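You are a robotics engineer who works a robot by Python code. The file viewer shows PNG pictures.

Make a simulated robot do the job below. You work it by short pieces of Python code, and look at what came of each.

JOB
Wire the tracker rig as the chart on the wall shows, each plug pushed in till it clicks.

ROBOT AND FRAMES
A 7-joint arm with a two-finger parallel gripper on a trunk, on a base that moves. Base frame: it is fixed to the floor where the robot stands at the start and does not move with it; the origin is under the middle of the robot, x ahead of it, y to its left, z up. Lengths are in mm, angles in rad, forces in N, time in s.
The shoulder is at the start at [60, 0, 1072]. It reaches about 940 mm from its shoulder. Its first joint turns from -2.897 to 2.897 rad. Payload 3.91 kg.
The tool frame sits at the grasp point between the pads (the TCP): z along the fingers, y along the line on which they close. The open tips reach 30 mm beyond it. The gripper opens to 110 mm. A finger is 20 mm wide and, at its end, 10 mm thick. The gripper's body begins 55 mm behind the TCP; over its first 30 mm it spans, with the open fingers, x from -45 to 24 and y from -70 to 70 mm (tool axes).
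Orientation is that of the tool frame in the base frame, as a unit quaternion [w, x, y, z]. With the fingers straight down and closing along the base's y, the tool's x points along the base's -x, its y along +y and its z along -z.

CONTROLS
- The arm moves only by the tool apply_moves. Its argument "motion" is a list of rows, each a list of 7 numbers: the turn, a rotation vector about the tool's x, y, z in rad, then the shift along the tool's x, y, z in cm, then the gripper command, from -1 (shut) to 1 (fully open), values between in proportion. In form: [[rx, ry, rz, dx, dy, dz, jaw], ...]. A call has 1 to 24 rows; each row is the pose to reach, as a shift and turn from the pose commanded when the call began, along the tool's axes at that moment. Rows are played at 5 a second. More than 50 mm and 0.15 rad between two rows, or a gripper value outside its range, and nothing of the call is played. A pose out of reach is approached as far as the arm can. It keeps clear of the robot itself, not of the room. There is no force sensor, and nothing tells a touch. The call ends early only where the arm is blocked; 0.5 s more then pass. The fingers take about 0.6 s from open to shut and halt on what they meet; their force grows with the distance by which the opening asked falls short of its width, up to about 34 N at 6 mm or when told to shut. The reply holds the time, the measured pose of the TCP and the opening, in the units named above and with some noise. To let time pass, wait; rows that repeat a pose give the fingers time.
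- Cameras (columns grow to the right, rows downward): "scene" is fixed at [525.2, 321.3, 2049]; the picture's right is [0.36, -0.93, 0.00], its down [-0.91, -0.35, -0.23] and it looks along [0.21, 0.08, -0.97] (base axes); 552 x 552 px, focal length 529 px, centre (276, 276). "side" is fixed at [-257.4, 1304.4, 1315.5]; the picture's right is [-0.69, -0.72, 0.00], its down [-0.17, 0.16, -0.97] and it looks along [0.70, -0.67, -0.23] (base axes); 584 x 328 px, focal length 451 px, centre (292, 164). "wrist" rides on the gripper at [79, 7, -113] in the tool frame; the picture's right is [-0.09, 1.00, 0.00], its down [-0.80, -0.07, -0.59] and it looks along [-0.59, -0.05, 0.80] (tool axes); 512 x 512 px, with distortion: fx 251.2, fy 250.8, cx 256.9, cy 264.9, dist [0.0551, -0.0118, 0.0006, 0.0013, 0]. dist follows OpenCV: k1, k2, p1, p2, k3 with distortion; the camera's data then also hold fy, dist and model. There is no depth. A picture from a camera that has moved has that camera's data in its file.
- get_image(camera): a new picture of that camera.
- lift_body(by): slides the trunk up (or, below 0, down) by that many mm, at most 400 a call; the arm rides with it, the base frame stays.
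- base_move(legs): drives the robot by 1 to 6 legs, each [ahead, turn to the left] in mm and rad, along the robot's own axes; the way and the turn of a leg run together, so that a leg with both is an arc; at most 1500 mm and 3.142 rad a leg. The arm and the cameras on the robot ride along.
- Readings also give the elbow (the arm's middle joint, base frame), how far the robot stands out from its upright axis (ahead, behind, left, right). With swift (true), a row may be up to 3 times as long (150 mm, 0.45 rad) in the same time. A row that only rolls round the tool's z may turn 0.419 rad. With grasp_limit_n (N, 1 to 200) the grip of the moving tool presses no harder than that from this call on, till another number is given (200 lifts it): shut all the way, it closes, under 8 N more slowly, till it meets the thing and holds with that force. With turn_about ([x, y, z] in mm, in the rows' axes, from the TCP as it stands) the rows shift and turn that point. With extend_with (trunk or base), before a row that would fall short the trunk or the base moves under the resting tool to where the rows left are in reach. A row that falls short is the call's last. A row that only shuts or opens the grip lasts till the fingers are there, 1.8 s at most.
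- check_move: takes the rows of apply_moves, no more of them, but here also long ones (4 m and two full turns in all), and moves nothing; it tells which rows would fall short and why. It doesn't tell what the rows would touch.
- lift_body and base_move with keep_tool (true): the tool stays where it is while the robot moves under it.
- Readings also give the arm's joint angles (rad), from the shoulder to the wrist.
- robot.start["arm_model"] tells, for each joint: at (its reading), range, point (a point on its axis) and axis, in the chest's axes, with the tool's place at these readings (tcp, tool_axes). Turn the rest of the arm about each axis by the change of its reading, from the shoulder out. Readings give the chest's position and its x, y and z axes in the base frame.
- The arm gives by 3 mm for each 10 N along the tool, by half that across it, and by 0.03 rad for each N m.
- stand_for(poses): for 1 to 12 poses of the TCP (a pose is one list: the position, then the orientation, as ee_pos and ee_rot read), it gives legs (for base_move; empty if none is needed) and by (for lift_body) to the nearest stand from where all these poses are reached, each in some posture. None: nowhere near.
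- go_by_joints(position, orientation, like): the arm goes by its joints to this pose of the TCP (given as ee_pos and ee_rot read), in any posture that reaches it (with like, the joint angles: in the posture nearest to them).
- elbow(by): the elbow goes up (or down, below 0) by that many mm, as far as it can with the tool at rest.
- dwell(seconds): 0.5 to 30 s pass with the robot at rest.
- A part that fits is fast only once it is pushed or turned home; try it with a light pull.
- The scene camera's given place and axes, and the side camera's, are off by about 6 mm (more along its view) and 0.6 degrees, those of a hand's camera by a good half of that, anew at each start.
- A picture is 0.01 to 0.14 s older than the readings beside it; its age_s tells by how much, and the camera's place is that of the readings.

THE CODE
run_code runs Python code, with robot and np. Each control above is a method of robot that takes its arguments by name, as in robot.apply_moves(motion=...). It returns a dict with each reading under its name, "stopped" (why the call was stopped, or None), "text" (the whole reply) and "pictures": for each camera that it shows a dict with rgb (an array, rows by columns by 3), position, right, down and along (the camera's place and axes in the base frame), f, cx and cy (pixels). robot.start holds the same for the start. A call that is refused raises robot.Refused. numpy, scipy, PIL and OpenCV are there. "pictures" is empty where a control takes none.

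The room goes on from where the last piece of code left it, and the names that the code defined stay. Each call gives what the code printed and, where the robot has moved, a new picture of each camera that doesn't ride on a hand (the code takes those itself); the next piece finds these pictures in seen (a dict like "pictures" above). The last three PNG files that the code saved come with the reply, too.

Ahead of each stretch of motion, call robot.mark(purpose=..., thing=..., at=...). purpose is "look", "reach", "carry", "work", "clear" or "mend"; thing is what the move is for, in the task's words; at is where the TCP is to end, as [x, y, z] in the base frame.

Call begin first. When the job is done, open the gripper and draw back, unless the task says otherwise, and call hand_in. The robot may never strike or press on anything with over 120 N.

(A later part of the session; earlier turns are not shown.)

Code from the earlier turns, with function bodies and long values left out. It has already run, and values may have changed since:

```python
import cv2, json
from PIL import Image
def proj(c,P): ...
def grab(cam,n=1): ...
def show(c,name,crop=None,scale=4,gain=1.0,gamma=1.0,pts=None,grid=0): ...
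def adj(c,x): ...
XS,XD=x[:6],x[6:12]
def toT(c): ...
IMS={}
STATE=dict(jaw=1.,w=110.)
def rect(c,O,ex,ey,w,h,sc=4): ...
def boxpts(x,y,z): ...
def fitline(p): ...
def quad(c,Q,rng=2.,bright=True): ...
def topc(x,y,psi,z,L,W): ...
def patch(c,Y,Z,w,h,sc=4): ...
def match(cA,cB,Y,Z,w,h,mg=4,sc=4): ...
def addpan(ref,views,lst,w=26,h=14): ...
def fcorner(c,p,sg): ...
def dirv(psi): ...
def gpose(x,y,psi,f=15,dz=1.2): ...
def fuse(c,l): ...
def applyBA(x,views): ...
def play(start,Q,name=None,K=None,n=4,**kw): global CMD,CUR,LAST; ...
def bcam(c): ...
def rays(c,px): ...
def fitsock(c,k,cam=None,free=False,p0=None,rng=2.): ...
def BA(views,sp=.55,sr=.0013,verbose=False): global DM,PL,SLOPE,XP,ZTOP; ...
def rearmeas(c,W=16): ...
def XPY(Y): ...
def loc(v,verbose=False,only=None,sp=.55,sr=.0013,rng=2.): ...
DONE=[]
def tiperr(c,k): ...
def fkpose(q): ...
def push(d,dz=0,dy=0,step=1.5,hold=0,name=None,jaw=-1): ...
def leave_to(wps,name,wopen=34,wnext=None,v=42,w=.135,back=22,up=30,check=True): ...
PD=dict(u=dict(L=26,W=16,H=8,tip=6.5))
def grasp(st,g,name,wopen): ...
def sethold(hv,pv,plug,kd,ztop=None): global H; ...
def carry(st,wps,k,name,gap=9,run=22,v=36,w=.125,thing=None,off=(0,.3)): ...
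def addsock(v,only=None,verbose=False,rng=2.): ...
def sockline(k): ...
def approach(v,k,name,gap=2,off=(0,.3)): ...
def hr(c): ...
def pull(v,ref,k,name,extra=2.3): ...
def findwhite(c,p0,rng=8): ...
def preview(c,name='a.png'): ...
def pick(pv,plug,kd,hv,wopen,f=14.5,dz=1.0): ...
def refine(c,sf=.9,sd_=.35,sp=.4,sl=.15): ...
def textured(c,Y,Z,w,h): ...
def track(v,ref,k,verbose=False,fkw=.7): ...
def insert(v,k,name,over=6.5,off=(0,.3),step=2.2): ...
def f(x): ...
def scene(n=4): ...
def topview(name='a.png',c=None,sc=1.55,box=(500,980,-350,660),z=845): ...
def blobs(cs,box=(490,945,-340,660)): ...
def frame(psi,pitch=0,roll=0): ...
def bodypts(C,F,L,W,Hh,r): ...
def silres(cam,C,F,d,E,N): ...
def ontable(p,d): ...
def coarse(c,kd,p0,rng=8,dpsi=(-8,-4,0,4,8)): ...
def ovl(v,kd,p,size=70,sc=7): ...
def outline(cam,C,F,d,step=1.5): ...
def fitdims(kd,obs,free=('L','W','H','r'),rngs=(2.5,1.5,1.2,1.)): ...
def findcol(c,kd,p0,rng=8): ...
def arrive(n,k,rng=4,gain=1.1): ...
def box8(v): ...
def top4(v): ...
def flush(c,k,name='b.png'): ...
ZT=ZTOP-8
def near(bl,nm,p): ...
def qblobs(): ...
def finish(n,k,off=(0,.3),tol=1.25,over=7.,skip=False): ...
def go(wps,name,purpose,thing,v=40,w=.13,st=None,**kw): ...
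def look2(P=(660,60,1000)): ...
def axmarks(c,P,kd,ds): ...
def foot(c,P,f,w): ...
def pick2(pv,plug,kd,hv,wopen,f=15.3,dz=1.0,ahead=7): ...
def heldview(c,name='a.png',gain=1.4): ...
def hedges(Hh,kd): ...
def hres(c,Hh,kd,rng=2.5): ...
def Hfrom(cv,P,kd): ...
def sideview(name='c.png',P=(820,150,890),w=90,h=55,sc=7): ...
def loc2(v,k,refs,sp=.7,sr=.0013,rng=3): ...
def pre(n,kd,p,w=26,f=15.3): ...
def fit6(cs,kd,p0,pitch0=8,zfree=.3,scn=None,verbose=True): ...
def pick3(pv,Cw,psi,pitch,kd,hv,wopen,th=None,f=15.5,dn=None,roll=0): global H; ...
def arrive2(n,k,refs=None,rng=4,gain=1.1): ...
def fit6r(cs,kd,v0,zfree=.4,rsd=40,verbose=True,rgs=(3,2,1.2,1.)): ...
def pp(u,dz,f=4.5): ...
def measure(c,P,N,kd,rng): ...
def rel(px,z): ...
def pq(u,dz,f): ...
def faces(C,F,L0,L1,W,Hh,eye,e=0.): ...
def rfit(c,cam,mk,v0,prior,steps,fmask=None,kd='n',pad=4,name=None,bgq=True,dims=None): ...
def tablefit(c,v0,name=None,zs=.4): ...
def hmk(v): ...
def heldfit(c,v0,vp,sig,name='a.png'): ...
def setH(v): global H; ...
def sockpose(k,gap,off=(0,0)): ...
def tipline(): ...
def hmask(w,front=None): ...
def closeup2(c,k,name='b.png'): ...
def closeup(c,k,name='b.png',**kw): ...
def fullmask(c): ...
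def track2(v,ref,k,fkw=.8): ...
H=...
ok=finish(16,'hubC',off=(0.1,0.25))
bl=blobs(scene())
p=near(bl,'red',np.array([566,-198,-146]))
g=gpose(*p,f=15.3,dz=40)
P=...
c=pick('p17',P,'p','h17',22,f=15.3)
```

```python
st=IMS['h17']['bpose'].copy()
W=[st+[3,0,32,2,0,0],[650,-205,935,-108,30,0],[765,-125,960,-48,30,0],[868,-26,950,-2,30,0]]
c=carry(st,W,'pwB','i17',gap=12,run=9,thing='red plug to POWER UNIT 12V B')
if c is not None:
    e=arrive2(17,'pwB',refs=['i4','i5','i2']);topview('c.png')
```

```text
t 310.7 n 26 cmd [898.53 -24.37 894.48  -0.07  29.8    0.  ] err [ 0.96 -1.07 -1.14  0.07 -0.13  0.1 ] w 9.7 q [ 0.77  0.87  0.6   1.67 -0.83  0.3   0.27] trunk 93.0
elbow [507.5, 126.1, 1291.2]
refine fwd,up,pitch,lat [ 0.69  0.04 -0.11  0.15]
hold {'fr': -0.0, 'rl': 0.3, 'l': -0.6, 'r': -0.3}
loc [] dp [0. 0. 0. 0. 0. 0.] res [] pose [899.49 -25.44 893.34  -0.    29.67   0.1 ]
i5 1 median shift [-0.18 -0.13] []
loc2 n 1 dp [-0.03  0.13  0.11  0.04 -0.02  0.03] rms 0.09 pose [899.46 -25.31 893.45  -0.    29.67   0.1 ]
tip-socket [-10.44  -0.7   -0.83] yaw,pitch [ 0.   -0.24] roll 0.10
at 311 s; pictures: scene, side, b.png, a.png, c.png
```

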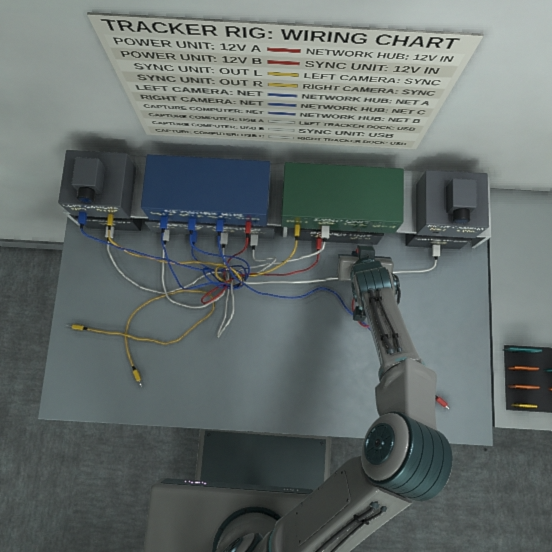

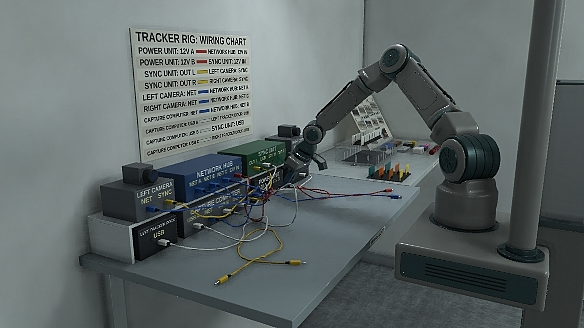

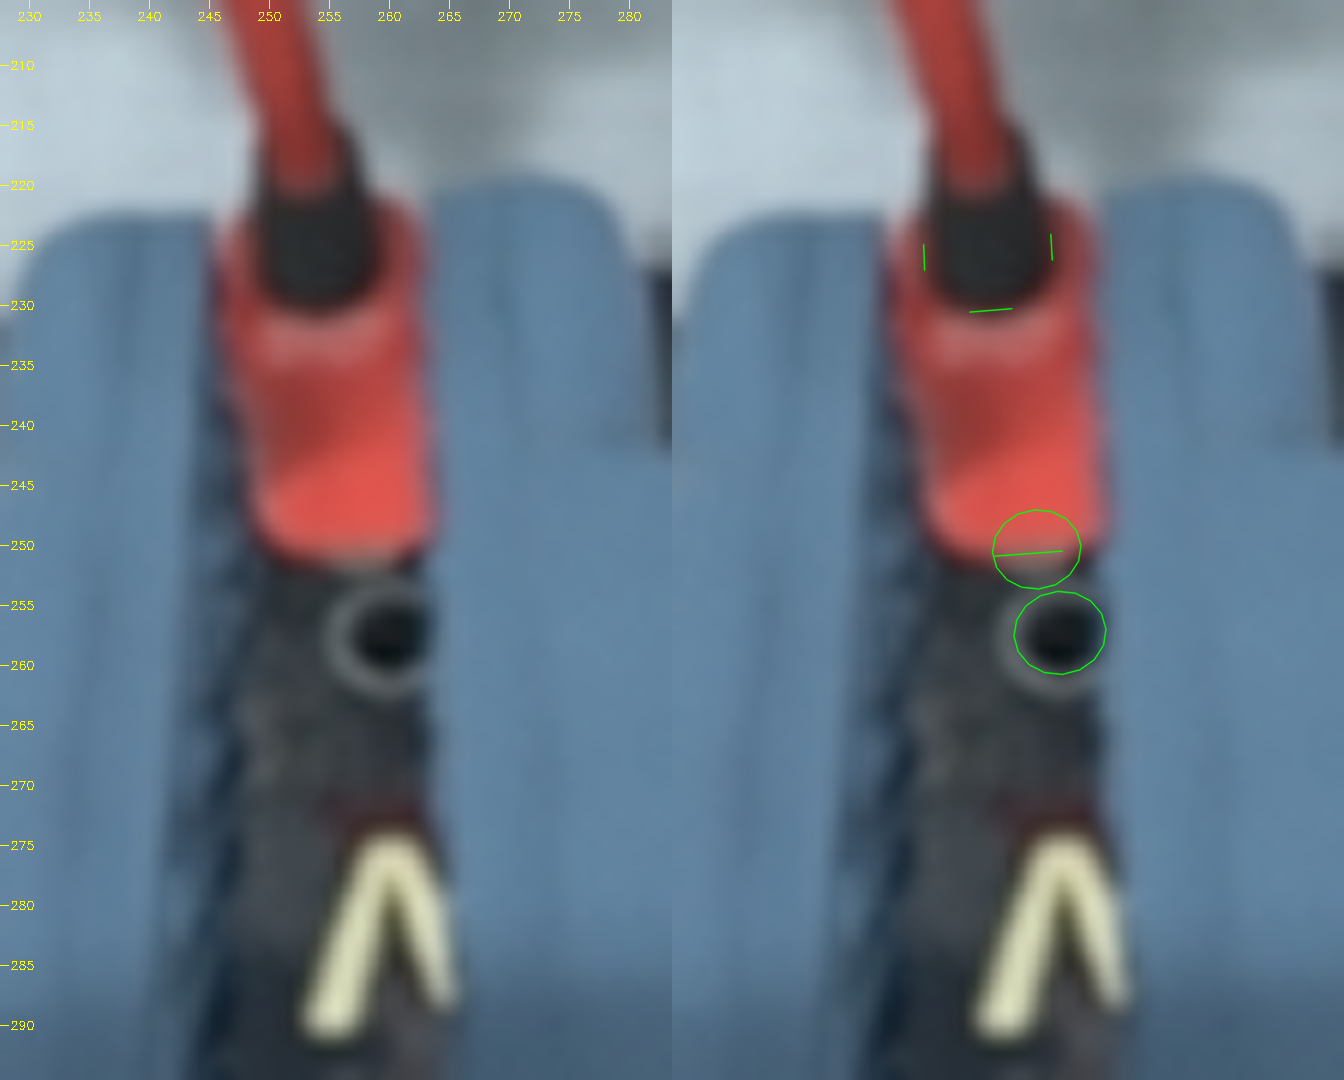

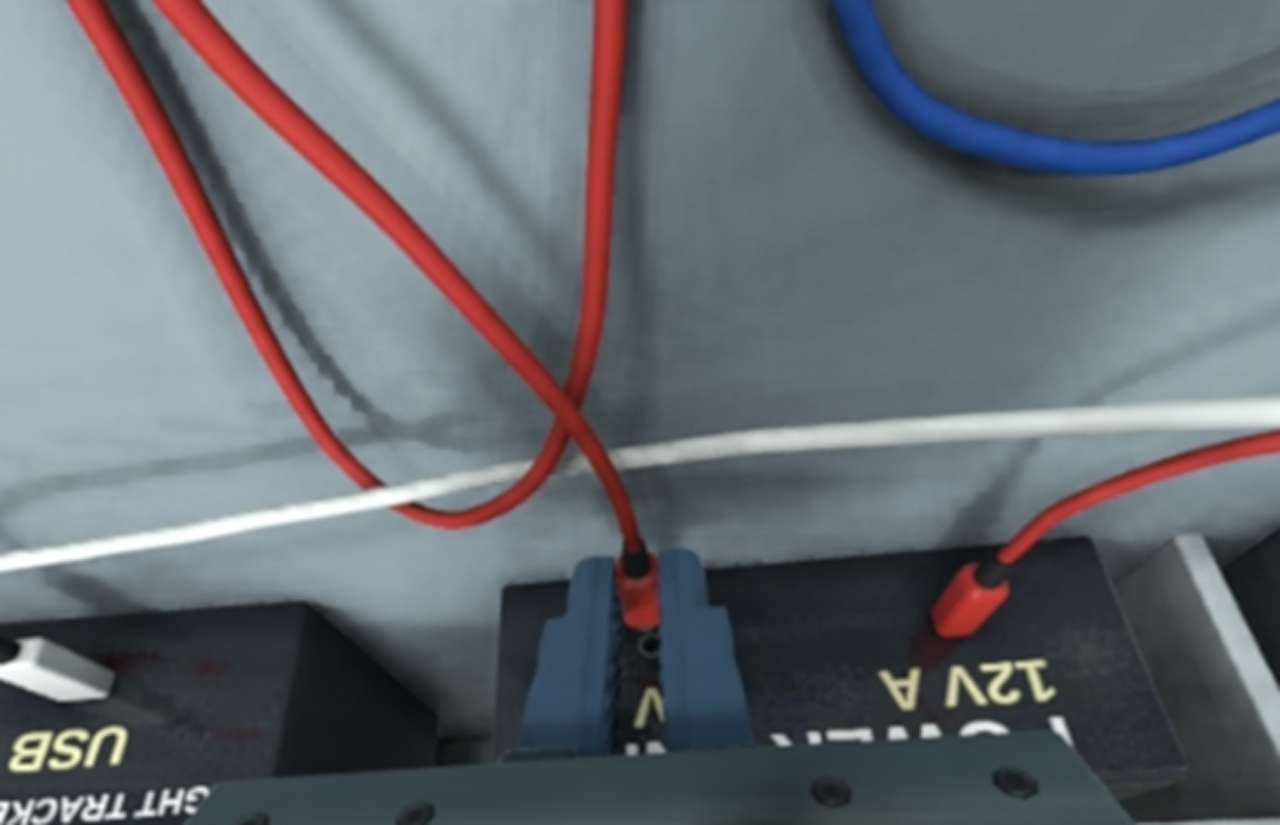

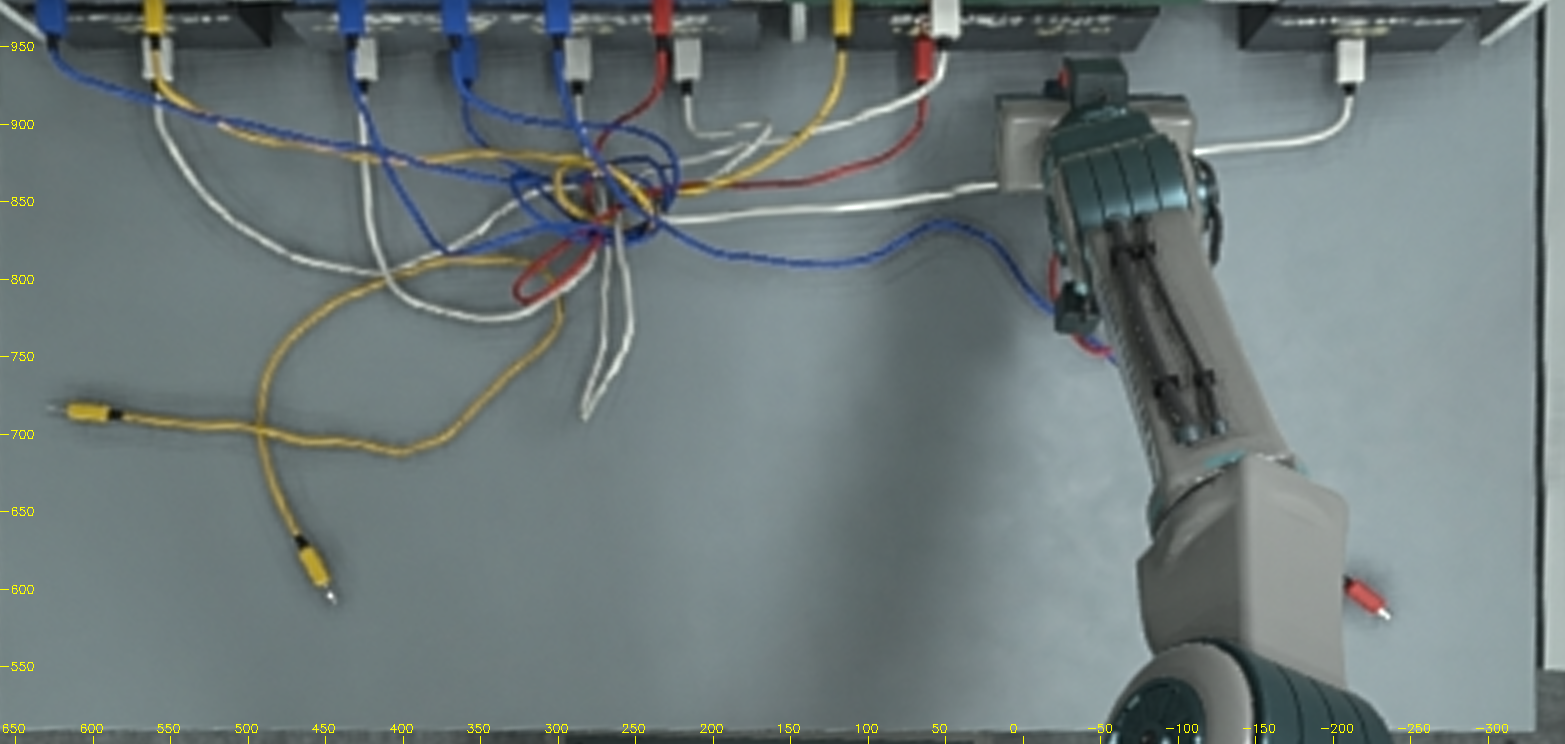

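```python
ok=finish(17,'pwB',off=(0.1,0.25));print(ok,DONE)
sideview('c.png',P=(720,-100,860),w=75,h=40,sc=9)
```

```text
t 311.5 n 3 cmd [906.79 -24.42 894.36  -0.07  29.91   0.  ] err [-1.67  0.25 -0.26 -0.    0.15 -0.43] w 9.7 q [ 0.74  0.87  0.58  1.66 -0.83  0.29  0.28] trunk 93.0
track n 3 centre 0 dp [0.58 0.51 1.32] maxres 0.4 pose [905.7  -23.66 895.42  -0.05  30.11  -0.4 ]
tip-socket [-4.    0.7   1.44] yaw,pitch [-0.05  0.2 ] roll -0.40
t 313.5 n 9 cmd [924.79 -24.42 894.36  -0.07  29.91   0.  ] err [-6.65  0.46  0.81 -0.01 -0.86  0.03] w 9.7 q [ 0.74  0.92  0.62  1.58 -0.81  0.36  0.24] trunk 93.0
track n 3 centre 0 dp [ 0.79 -0.15 -0.01] maxres 0.3 pose [918.92 -24.11 895.16  -0.05  29.06   0.05]
tip-socket [8.74 0.45 0.49] yaw,pitch [-0.05 -0.86] roll 0.05
hold {'fr': -0.1, 'rl': 0.3, 'l': -0.6, 'r': -0.3}
depth measure 9.78 of 8.0
t 314.5 n 3 cmd [916.12 -24.42 894.36  -0.07  29.91   0.  ] err [ 1.68  0.31  0.26 -0.11 -0.08  0.03] w 9.7 q [ 0.74  0.9   0.6   1.6  -0.81  0.33  0.26] trunk 93.0
track n 3 centre 0 dp [-0.1  -0.25  0.33] maxres 0.2 pose [917.71 -24.36 894.95  -0.2   29.89  -0.02]
tip-socket [7.9  0.06 0.82] yaw,pitch [-0.2  -0.02] roll -0.02
hold {'fr': -0.1, 'rl': 0.2, 'l': -0.6, 'r': -0.3}
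HOLDS
True ['ccB', 'rdUSB', 'ccC', 'pwA', 'syUSB', 'hub12', 'ldUSB', 'ccA', 'syL', 'ccNET', 'hubB', 'lcSYNC', 'hubA', 'lcNET', 'hubC', 'pwB']
at 315 s; pictures: scene, side, b.png, c.png
```

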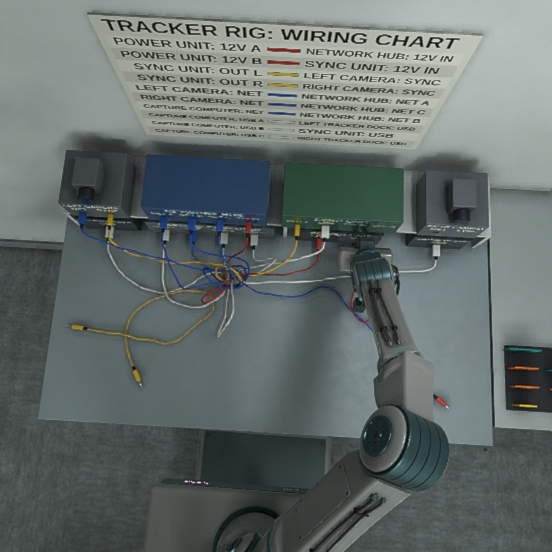

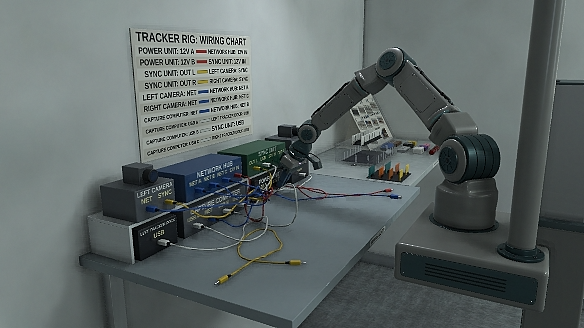

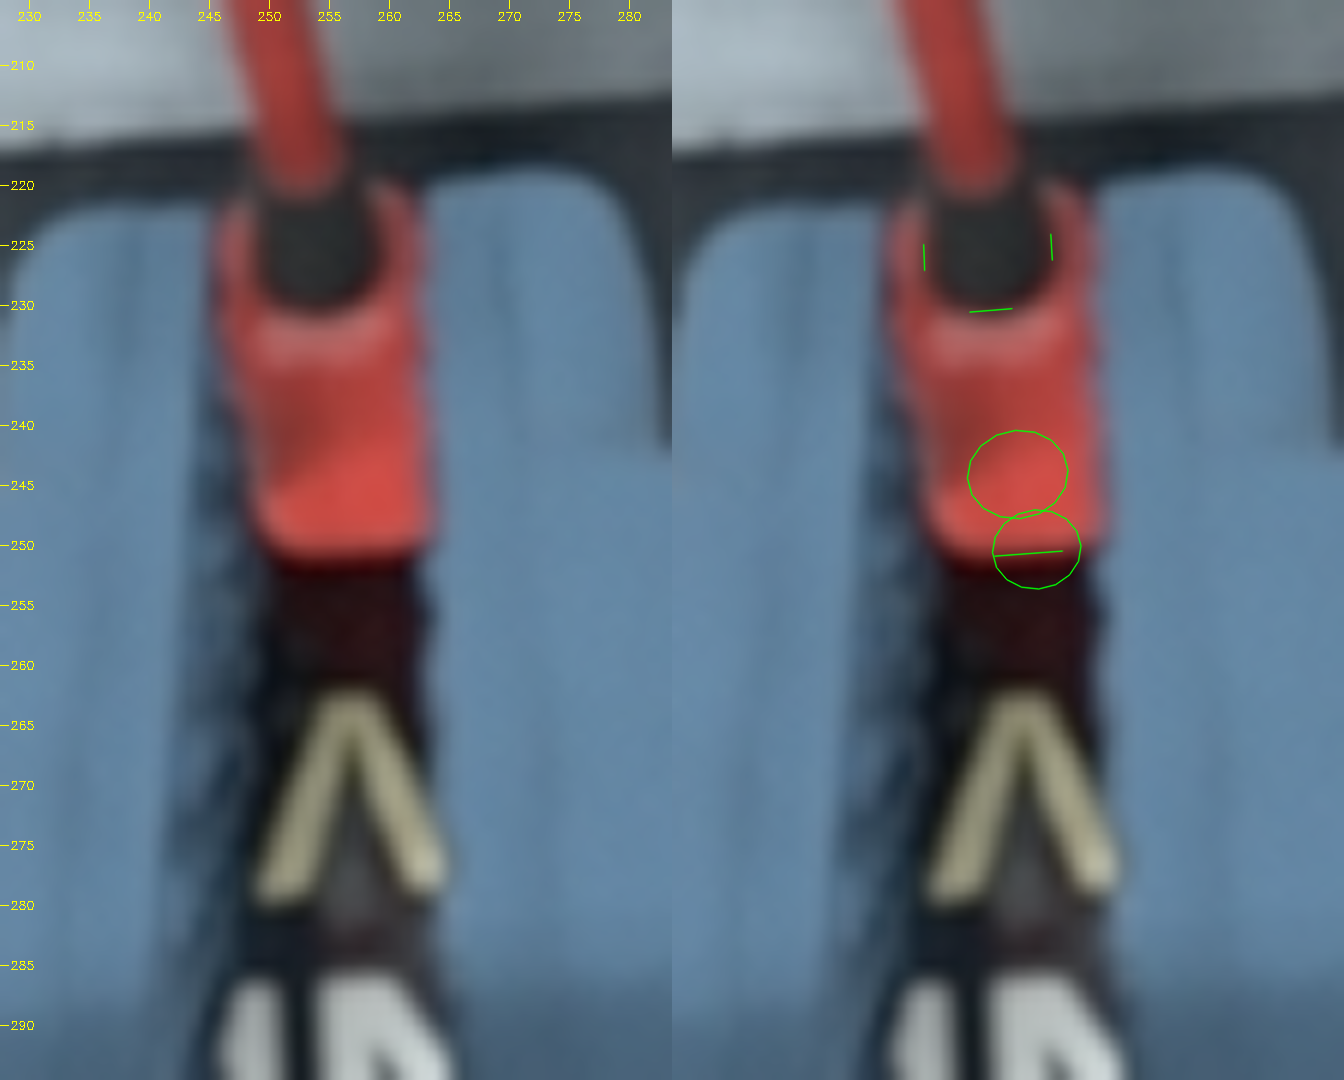

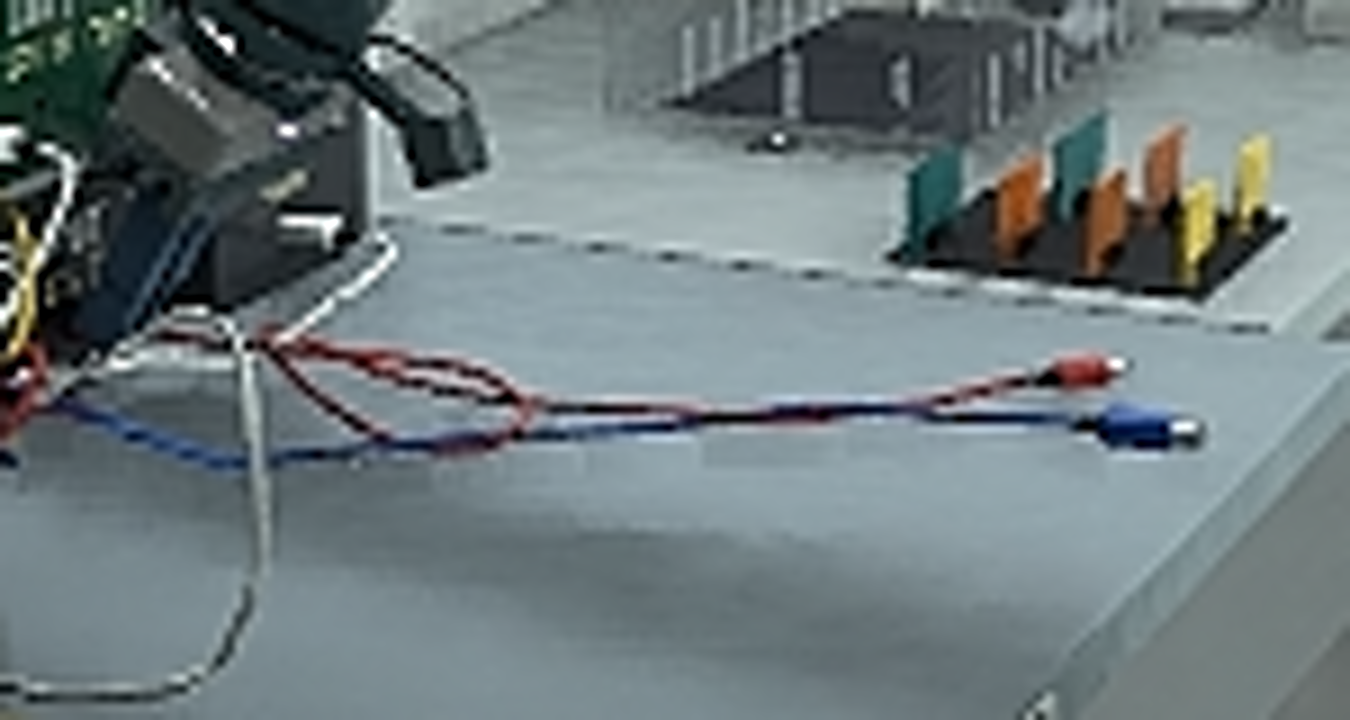

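```python
sd=toT(adj(grab('side',10),XD))
im=rect(sd,[680,-80,846.5],[0,-1,0],[-1,0,0],200,180,5);im=np.ascontiguousarray(np.clip(im*1.3,0,255).astype(np.uint8))
for X,Y in[(554.2,-157.2),(596,-222)]: cv2.circle(im,(int((-80-Y)*5),int((680-X)*5)),4,(0,255,0),1)
Image.fromarray(im).save('a.png')
u=proj(sd,np.array([[554.2,-157.2,846.5]]))[0]
pts=[]
for ro in(0,):
    d=PD['n'];px=proj(sd,bodypts(np.array([554.2,-157.2,ZT+d['H']/2]),frame(171,0),d['L'],d['W'],d['H'],.5));hl=cv2.convexHull(px.astype(np.float32))[:,0];pts.append(np.vstack([hl,hl[:1]]))
show(sd,'b.png',(u[0]-25,u[1]-15,u[0]+20,u[1]+12),24,gain=1.3,pts=pts)
topview('c.png',sc=3.2,box=(500,960,-340,120))
```

```text
at 315 s; pictures: a.png, b.png, c.png
```

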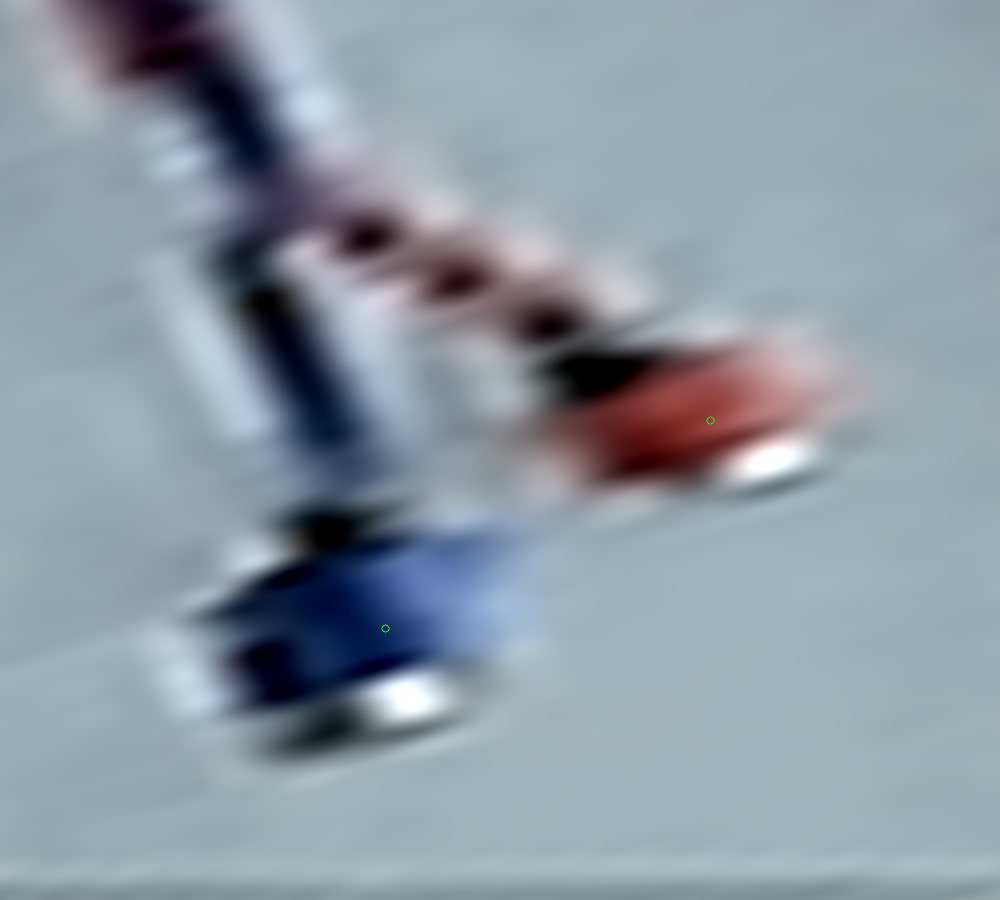

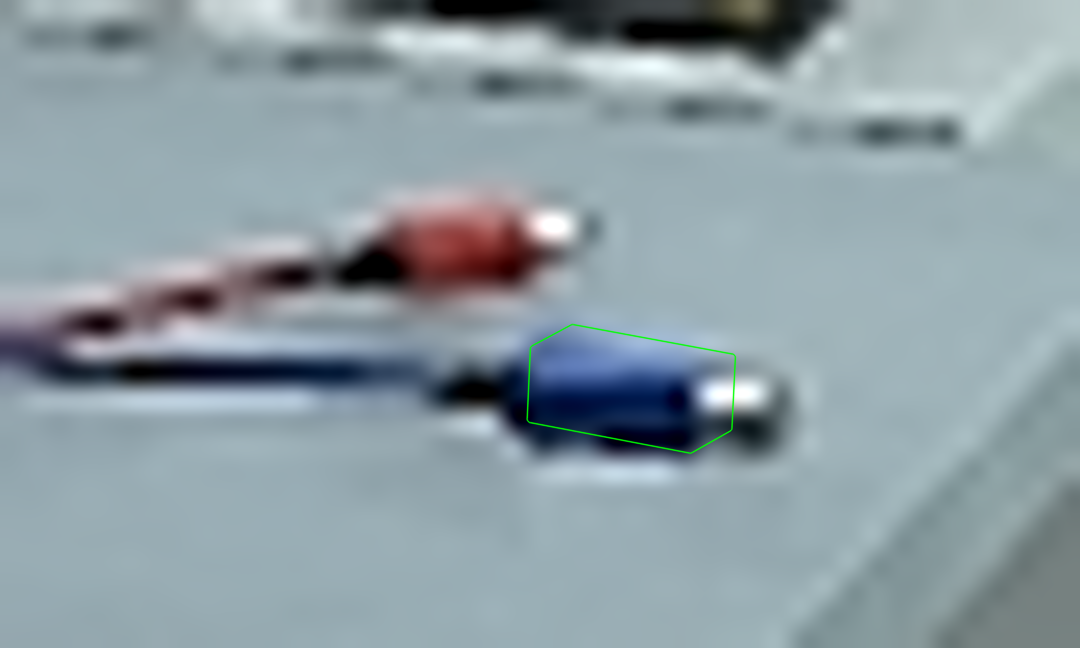

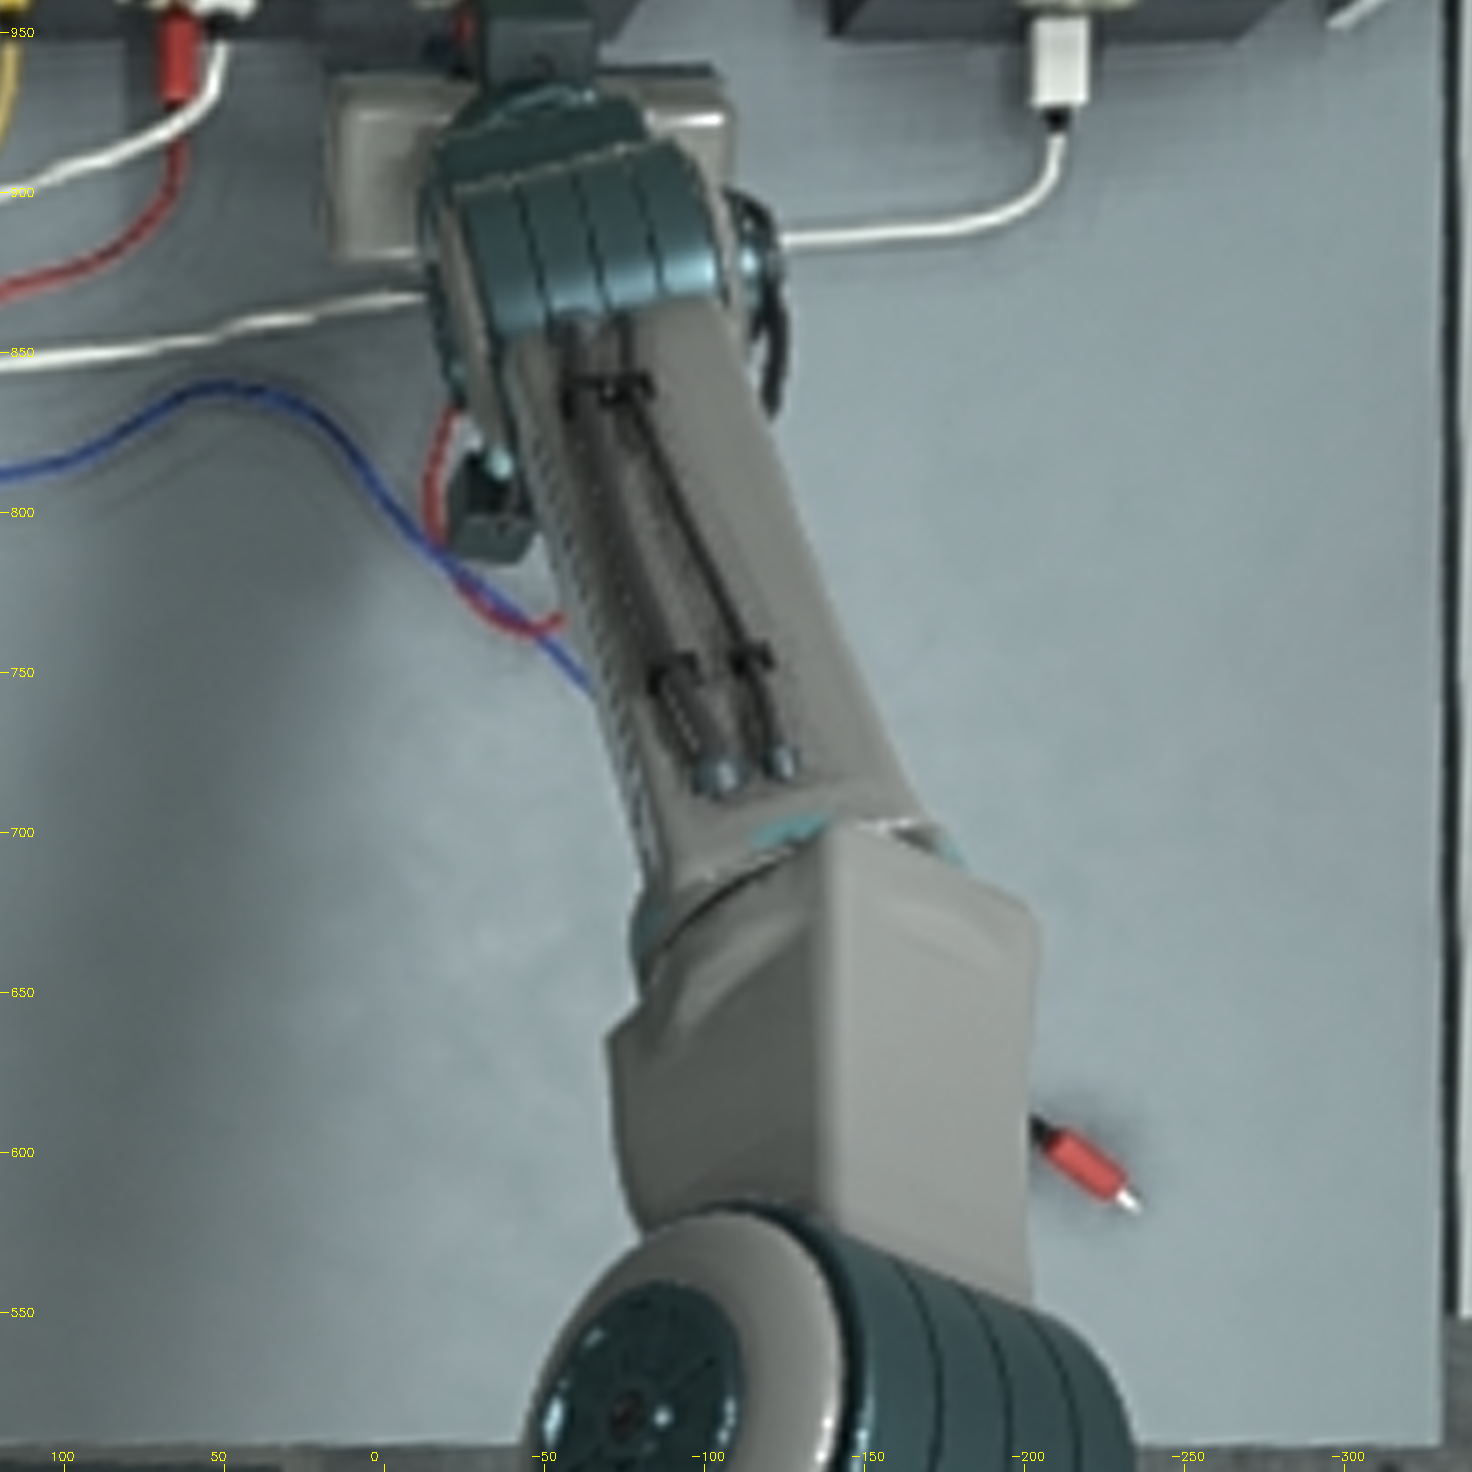

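```python
p=np.array([558,-154,-176.]);g=gpose(*p,f=15.3,dz=42)
STATE.update(next='blue plug',sock=None)
c=leave_to([[815,-45,990,-25,30],[680,-110,1000,-112,30],g+[10,2,36,5,0,0],g],'p18',wopen=22,wnext=25,v=47,w=.14)
if c is not None:
    bl=blobs(scene())
    P=pre(18,'n',p,25);print(P,LAST['elbow'])
    topview('c.png')
```

```text
t 321.3 n 26 cmd [ 573.26 -152.93  913.8  -176.     30.      0.  ] err [-0.18  0.51 -0.16 -0.19  0.06 -0.23] w 25.1 q [ 0.4   0.69 -0.36  1.84 -0.16  1.03  2.45] trunk 93.0
red [936.8  64.3] axis 178 area 184
red [936.8 -27.6] axis 176 area 200
red [714.2 602.8] axis 84 area 191
red [615. 457.] axis 30 area 212
yel [714.2 602.9] axis 84 area 230
yel [615. 457.] axis 29 area 248
blue [936.2 360.6] axis 173 area 253
white [ 934.  -211.3] axis 82 area 137
loc [] dp [0. 0. 0. 0. 0. 0.] res [] pose [ 573.08 -152.42  913.64 -176.19   30.06   -0.23]
n plug [ 556.05 -154.68 -171.74] rms 0.42 n 59
[ 556.05 -154.68 -171.74] [488.7, 211.4, 1338.7]
at 321 s; pictures: scene, side, a.png, b.png, c.png
```

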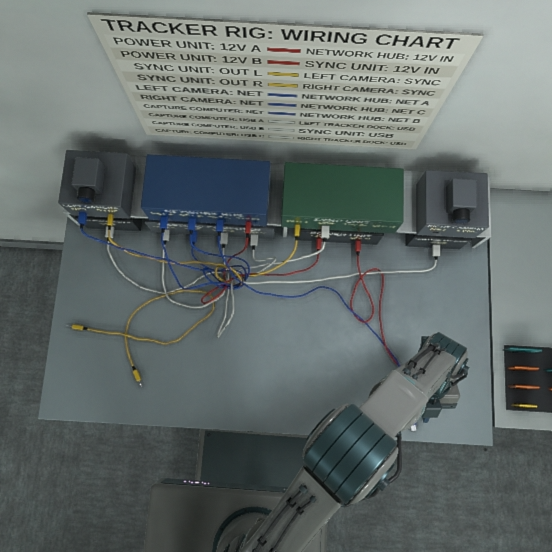

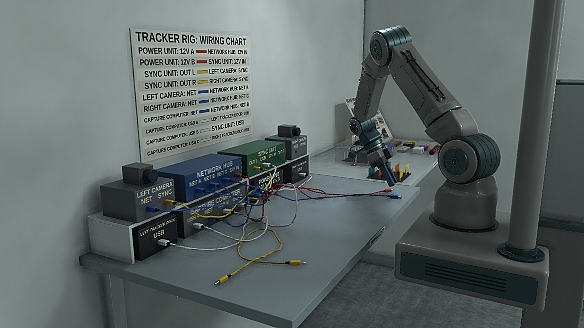

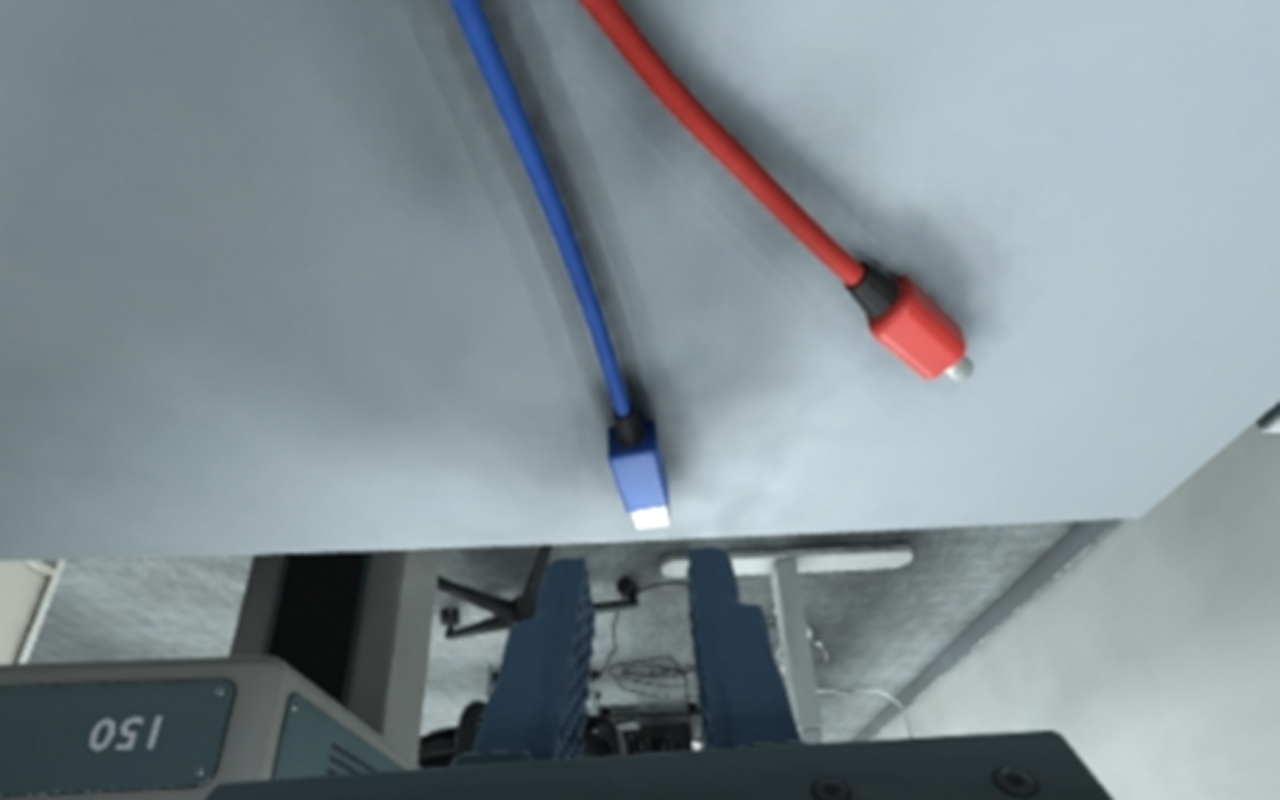

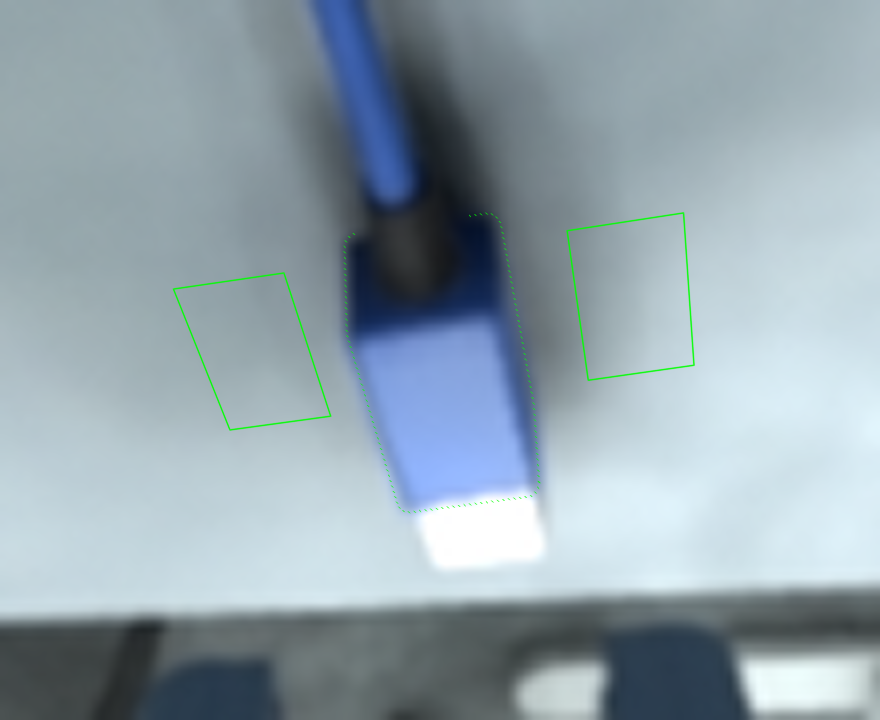

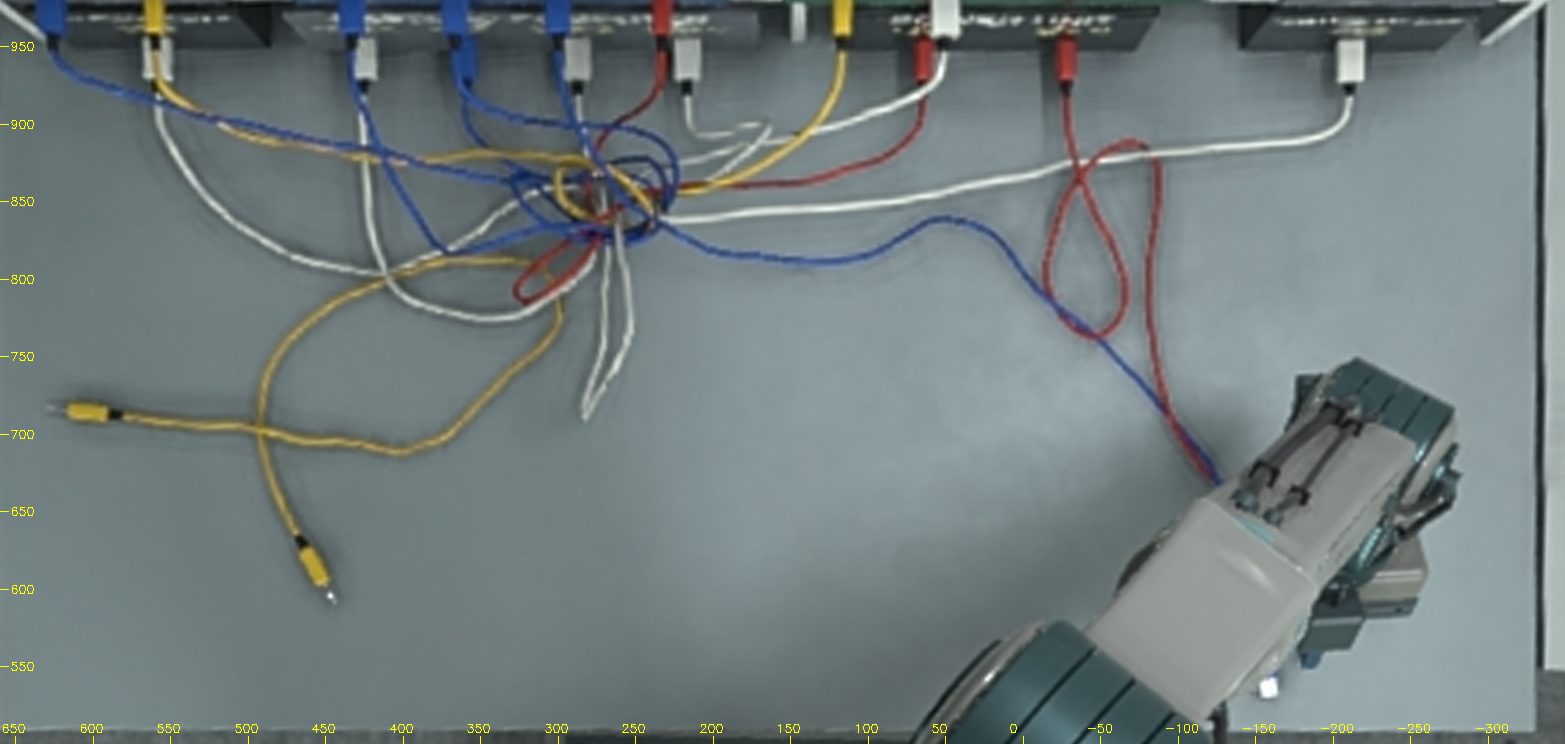

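```python
c=pick('p18',P,'n','h18',25,f=15.3)
refine(c,sd_=.5,sp=.5);heldview(c,'a.png');print(H, sockpose('rcNET',12))
```

```text
t 323.5 n 8 cmd [ 571.19 -152.48  872.8  -171.74   30.      0.  ] err [0.16 0.67 0.86 0.02 0.22 0.14] w 12.9 q [ 0.4   0.76 -0.34  1.87 -0.21  0.91  2.45] trunk 93.0
pose [ 571.09 -151.77  873.   -171.65   30.24    0.14] fwd 15.30 down 26.40
res-ref {'fr': 0.5, 'rl': 1.75, 'l': 0.3, 'r': -0.1}
refine fwd,up,pitch,lat [ 0.53  0.25 -0.32 -0.03]
hold {'fr': -0.1, 'rl': 0.85, 'l': 0.3, 'r': -0.1}
{'C': array([-0.51, -0.03, 30.56]), 'ax': array([-0.86,  0.  ,  0.51]), 'tip': 24.35, 'kd': 'n'} [ 894.97 -174.48  990.3    -0.07   30.55    0.  ]
at 324 s; pictures: scene, side, a.png
```

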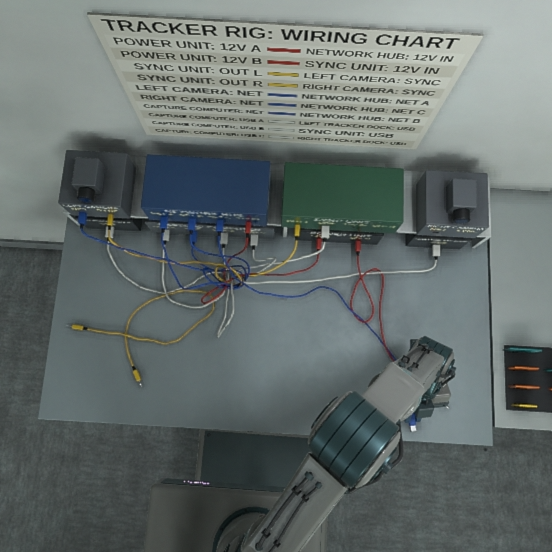

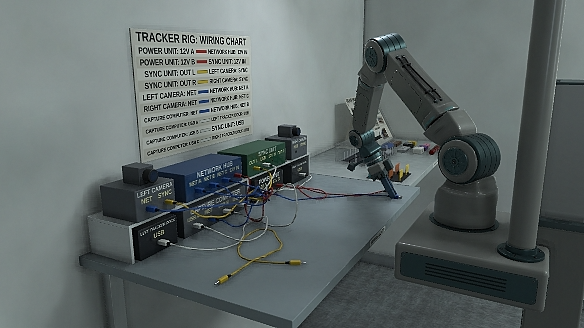

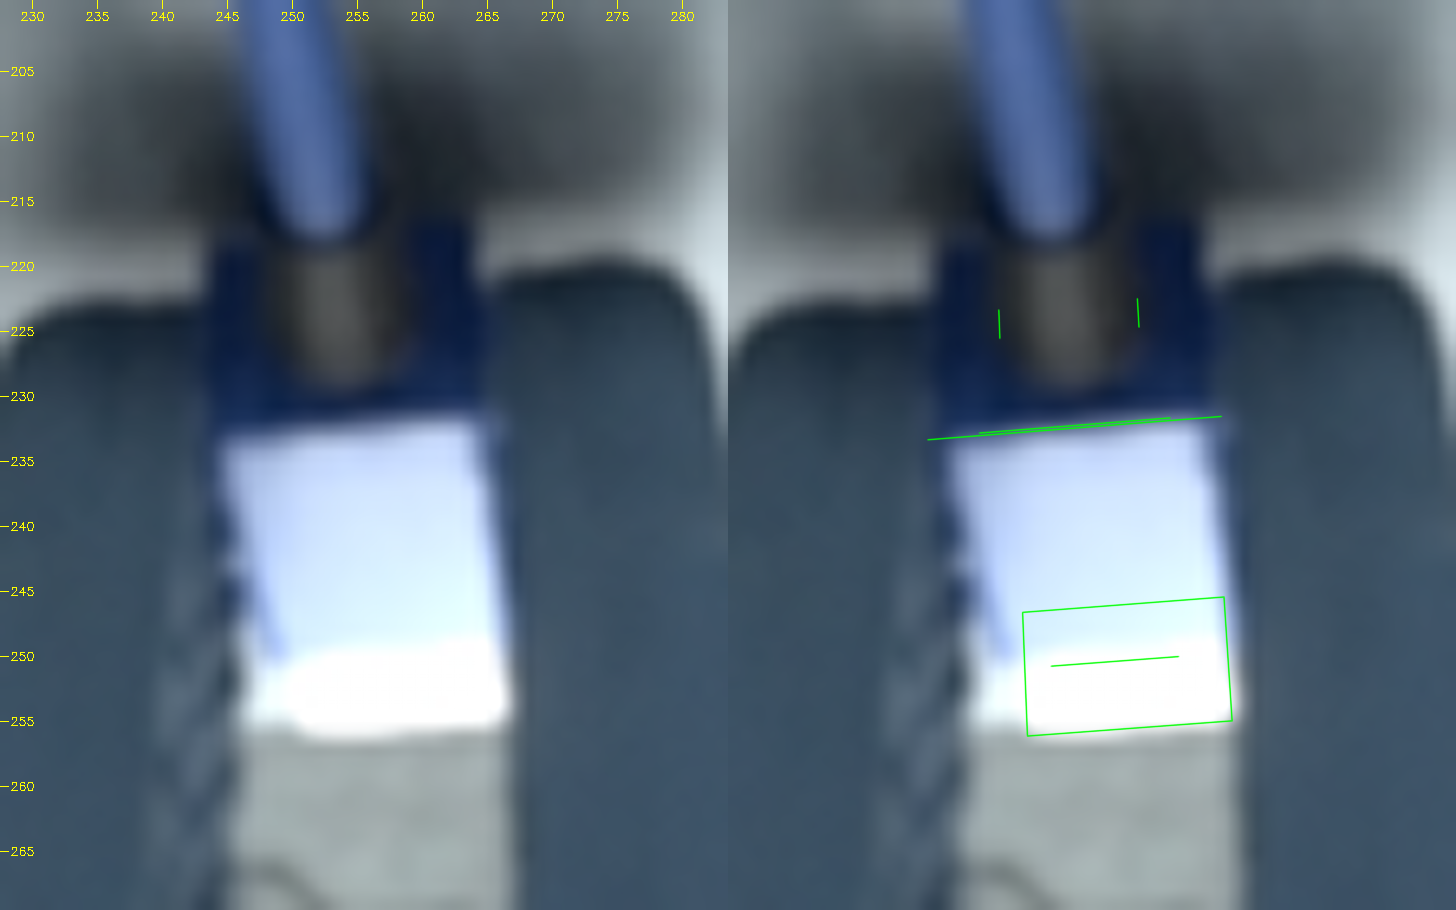

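```python
st=IMS['h18']['bpose'].copy()
W=[st+[3,-2,30,2,0,0],[615,-205,935,-128,30,0],[725,-220,985,-62,30,0],[825,-177,995,-5,30,0]]
c=carry(st,W,'rcNET','i18',gap=12,run=18,thing='blue plug to RIGHT CAMERA NET')
if c is not None:
    e=arrive2(18,'rcNET',refs=['i2']);topview('c.png')
```

```text
t 330.3 n 30 cmd [ 894.97 -174.48  990.6    -0.07   30.55    0.  ] err [-0.81 -0.16  1.2  -0.03 -0.03  0.01] w 12.9 q [ 1.08  0.95  0.89  1.35 -0.64  0.66 -0.2 ] trunk 93.0
elbow [470.0, 41.5, 1273.1]
hold {'fr': 0.1, 'rl': -1.75, 'l': -0.2, 'r': -0.1}
   syR [ 0.5  -0.16] rms 2.5 con 100 frac 1.00 sc 1.19
   rcSYNC [ 0.16 -0.59] rms 2.3 con 93 frac 1.00 sc 1.11
loc ['syR', 'rcSYNC'] dp [ 0.03 -0.32  0.17 -0.52 -0.05  0.07] res [-0.07 -0.33 -0.15  0.55] pose [ 894.19 -174.96  991.97   -0.1    30.53   -0.02]
loc2 n 0 dp [ 0.02 -0.34  0.18 -0.51 -0.03  0.12] rms 0.32 pose [ 894.18 -174.97  991.98   -0.1    30.53   -0.02]
tip-socket [-12.8   -0.52   1.66] yaw,pitch [-0.1  -0.02] roll -0.02
at 330 s; pictures: scene, side, b.png, a.png, c.png
```

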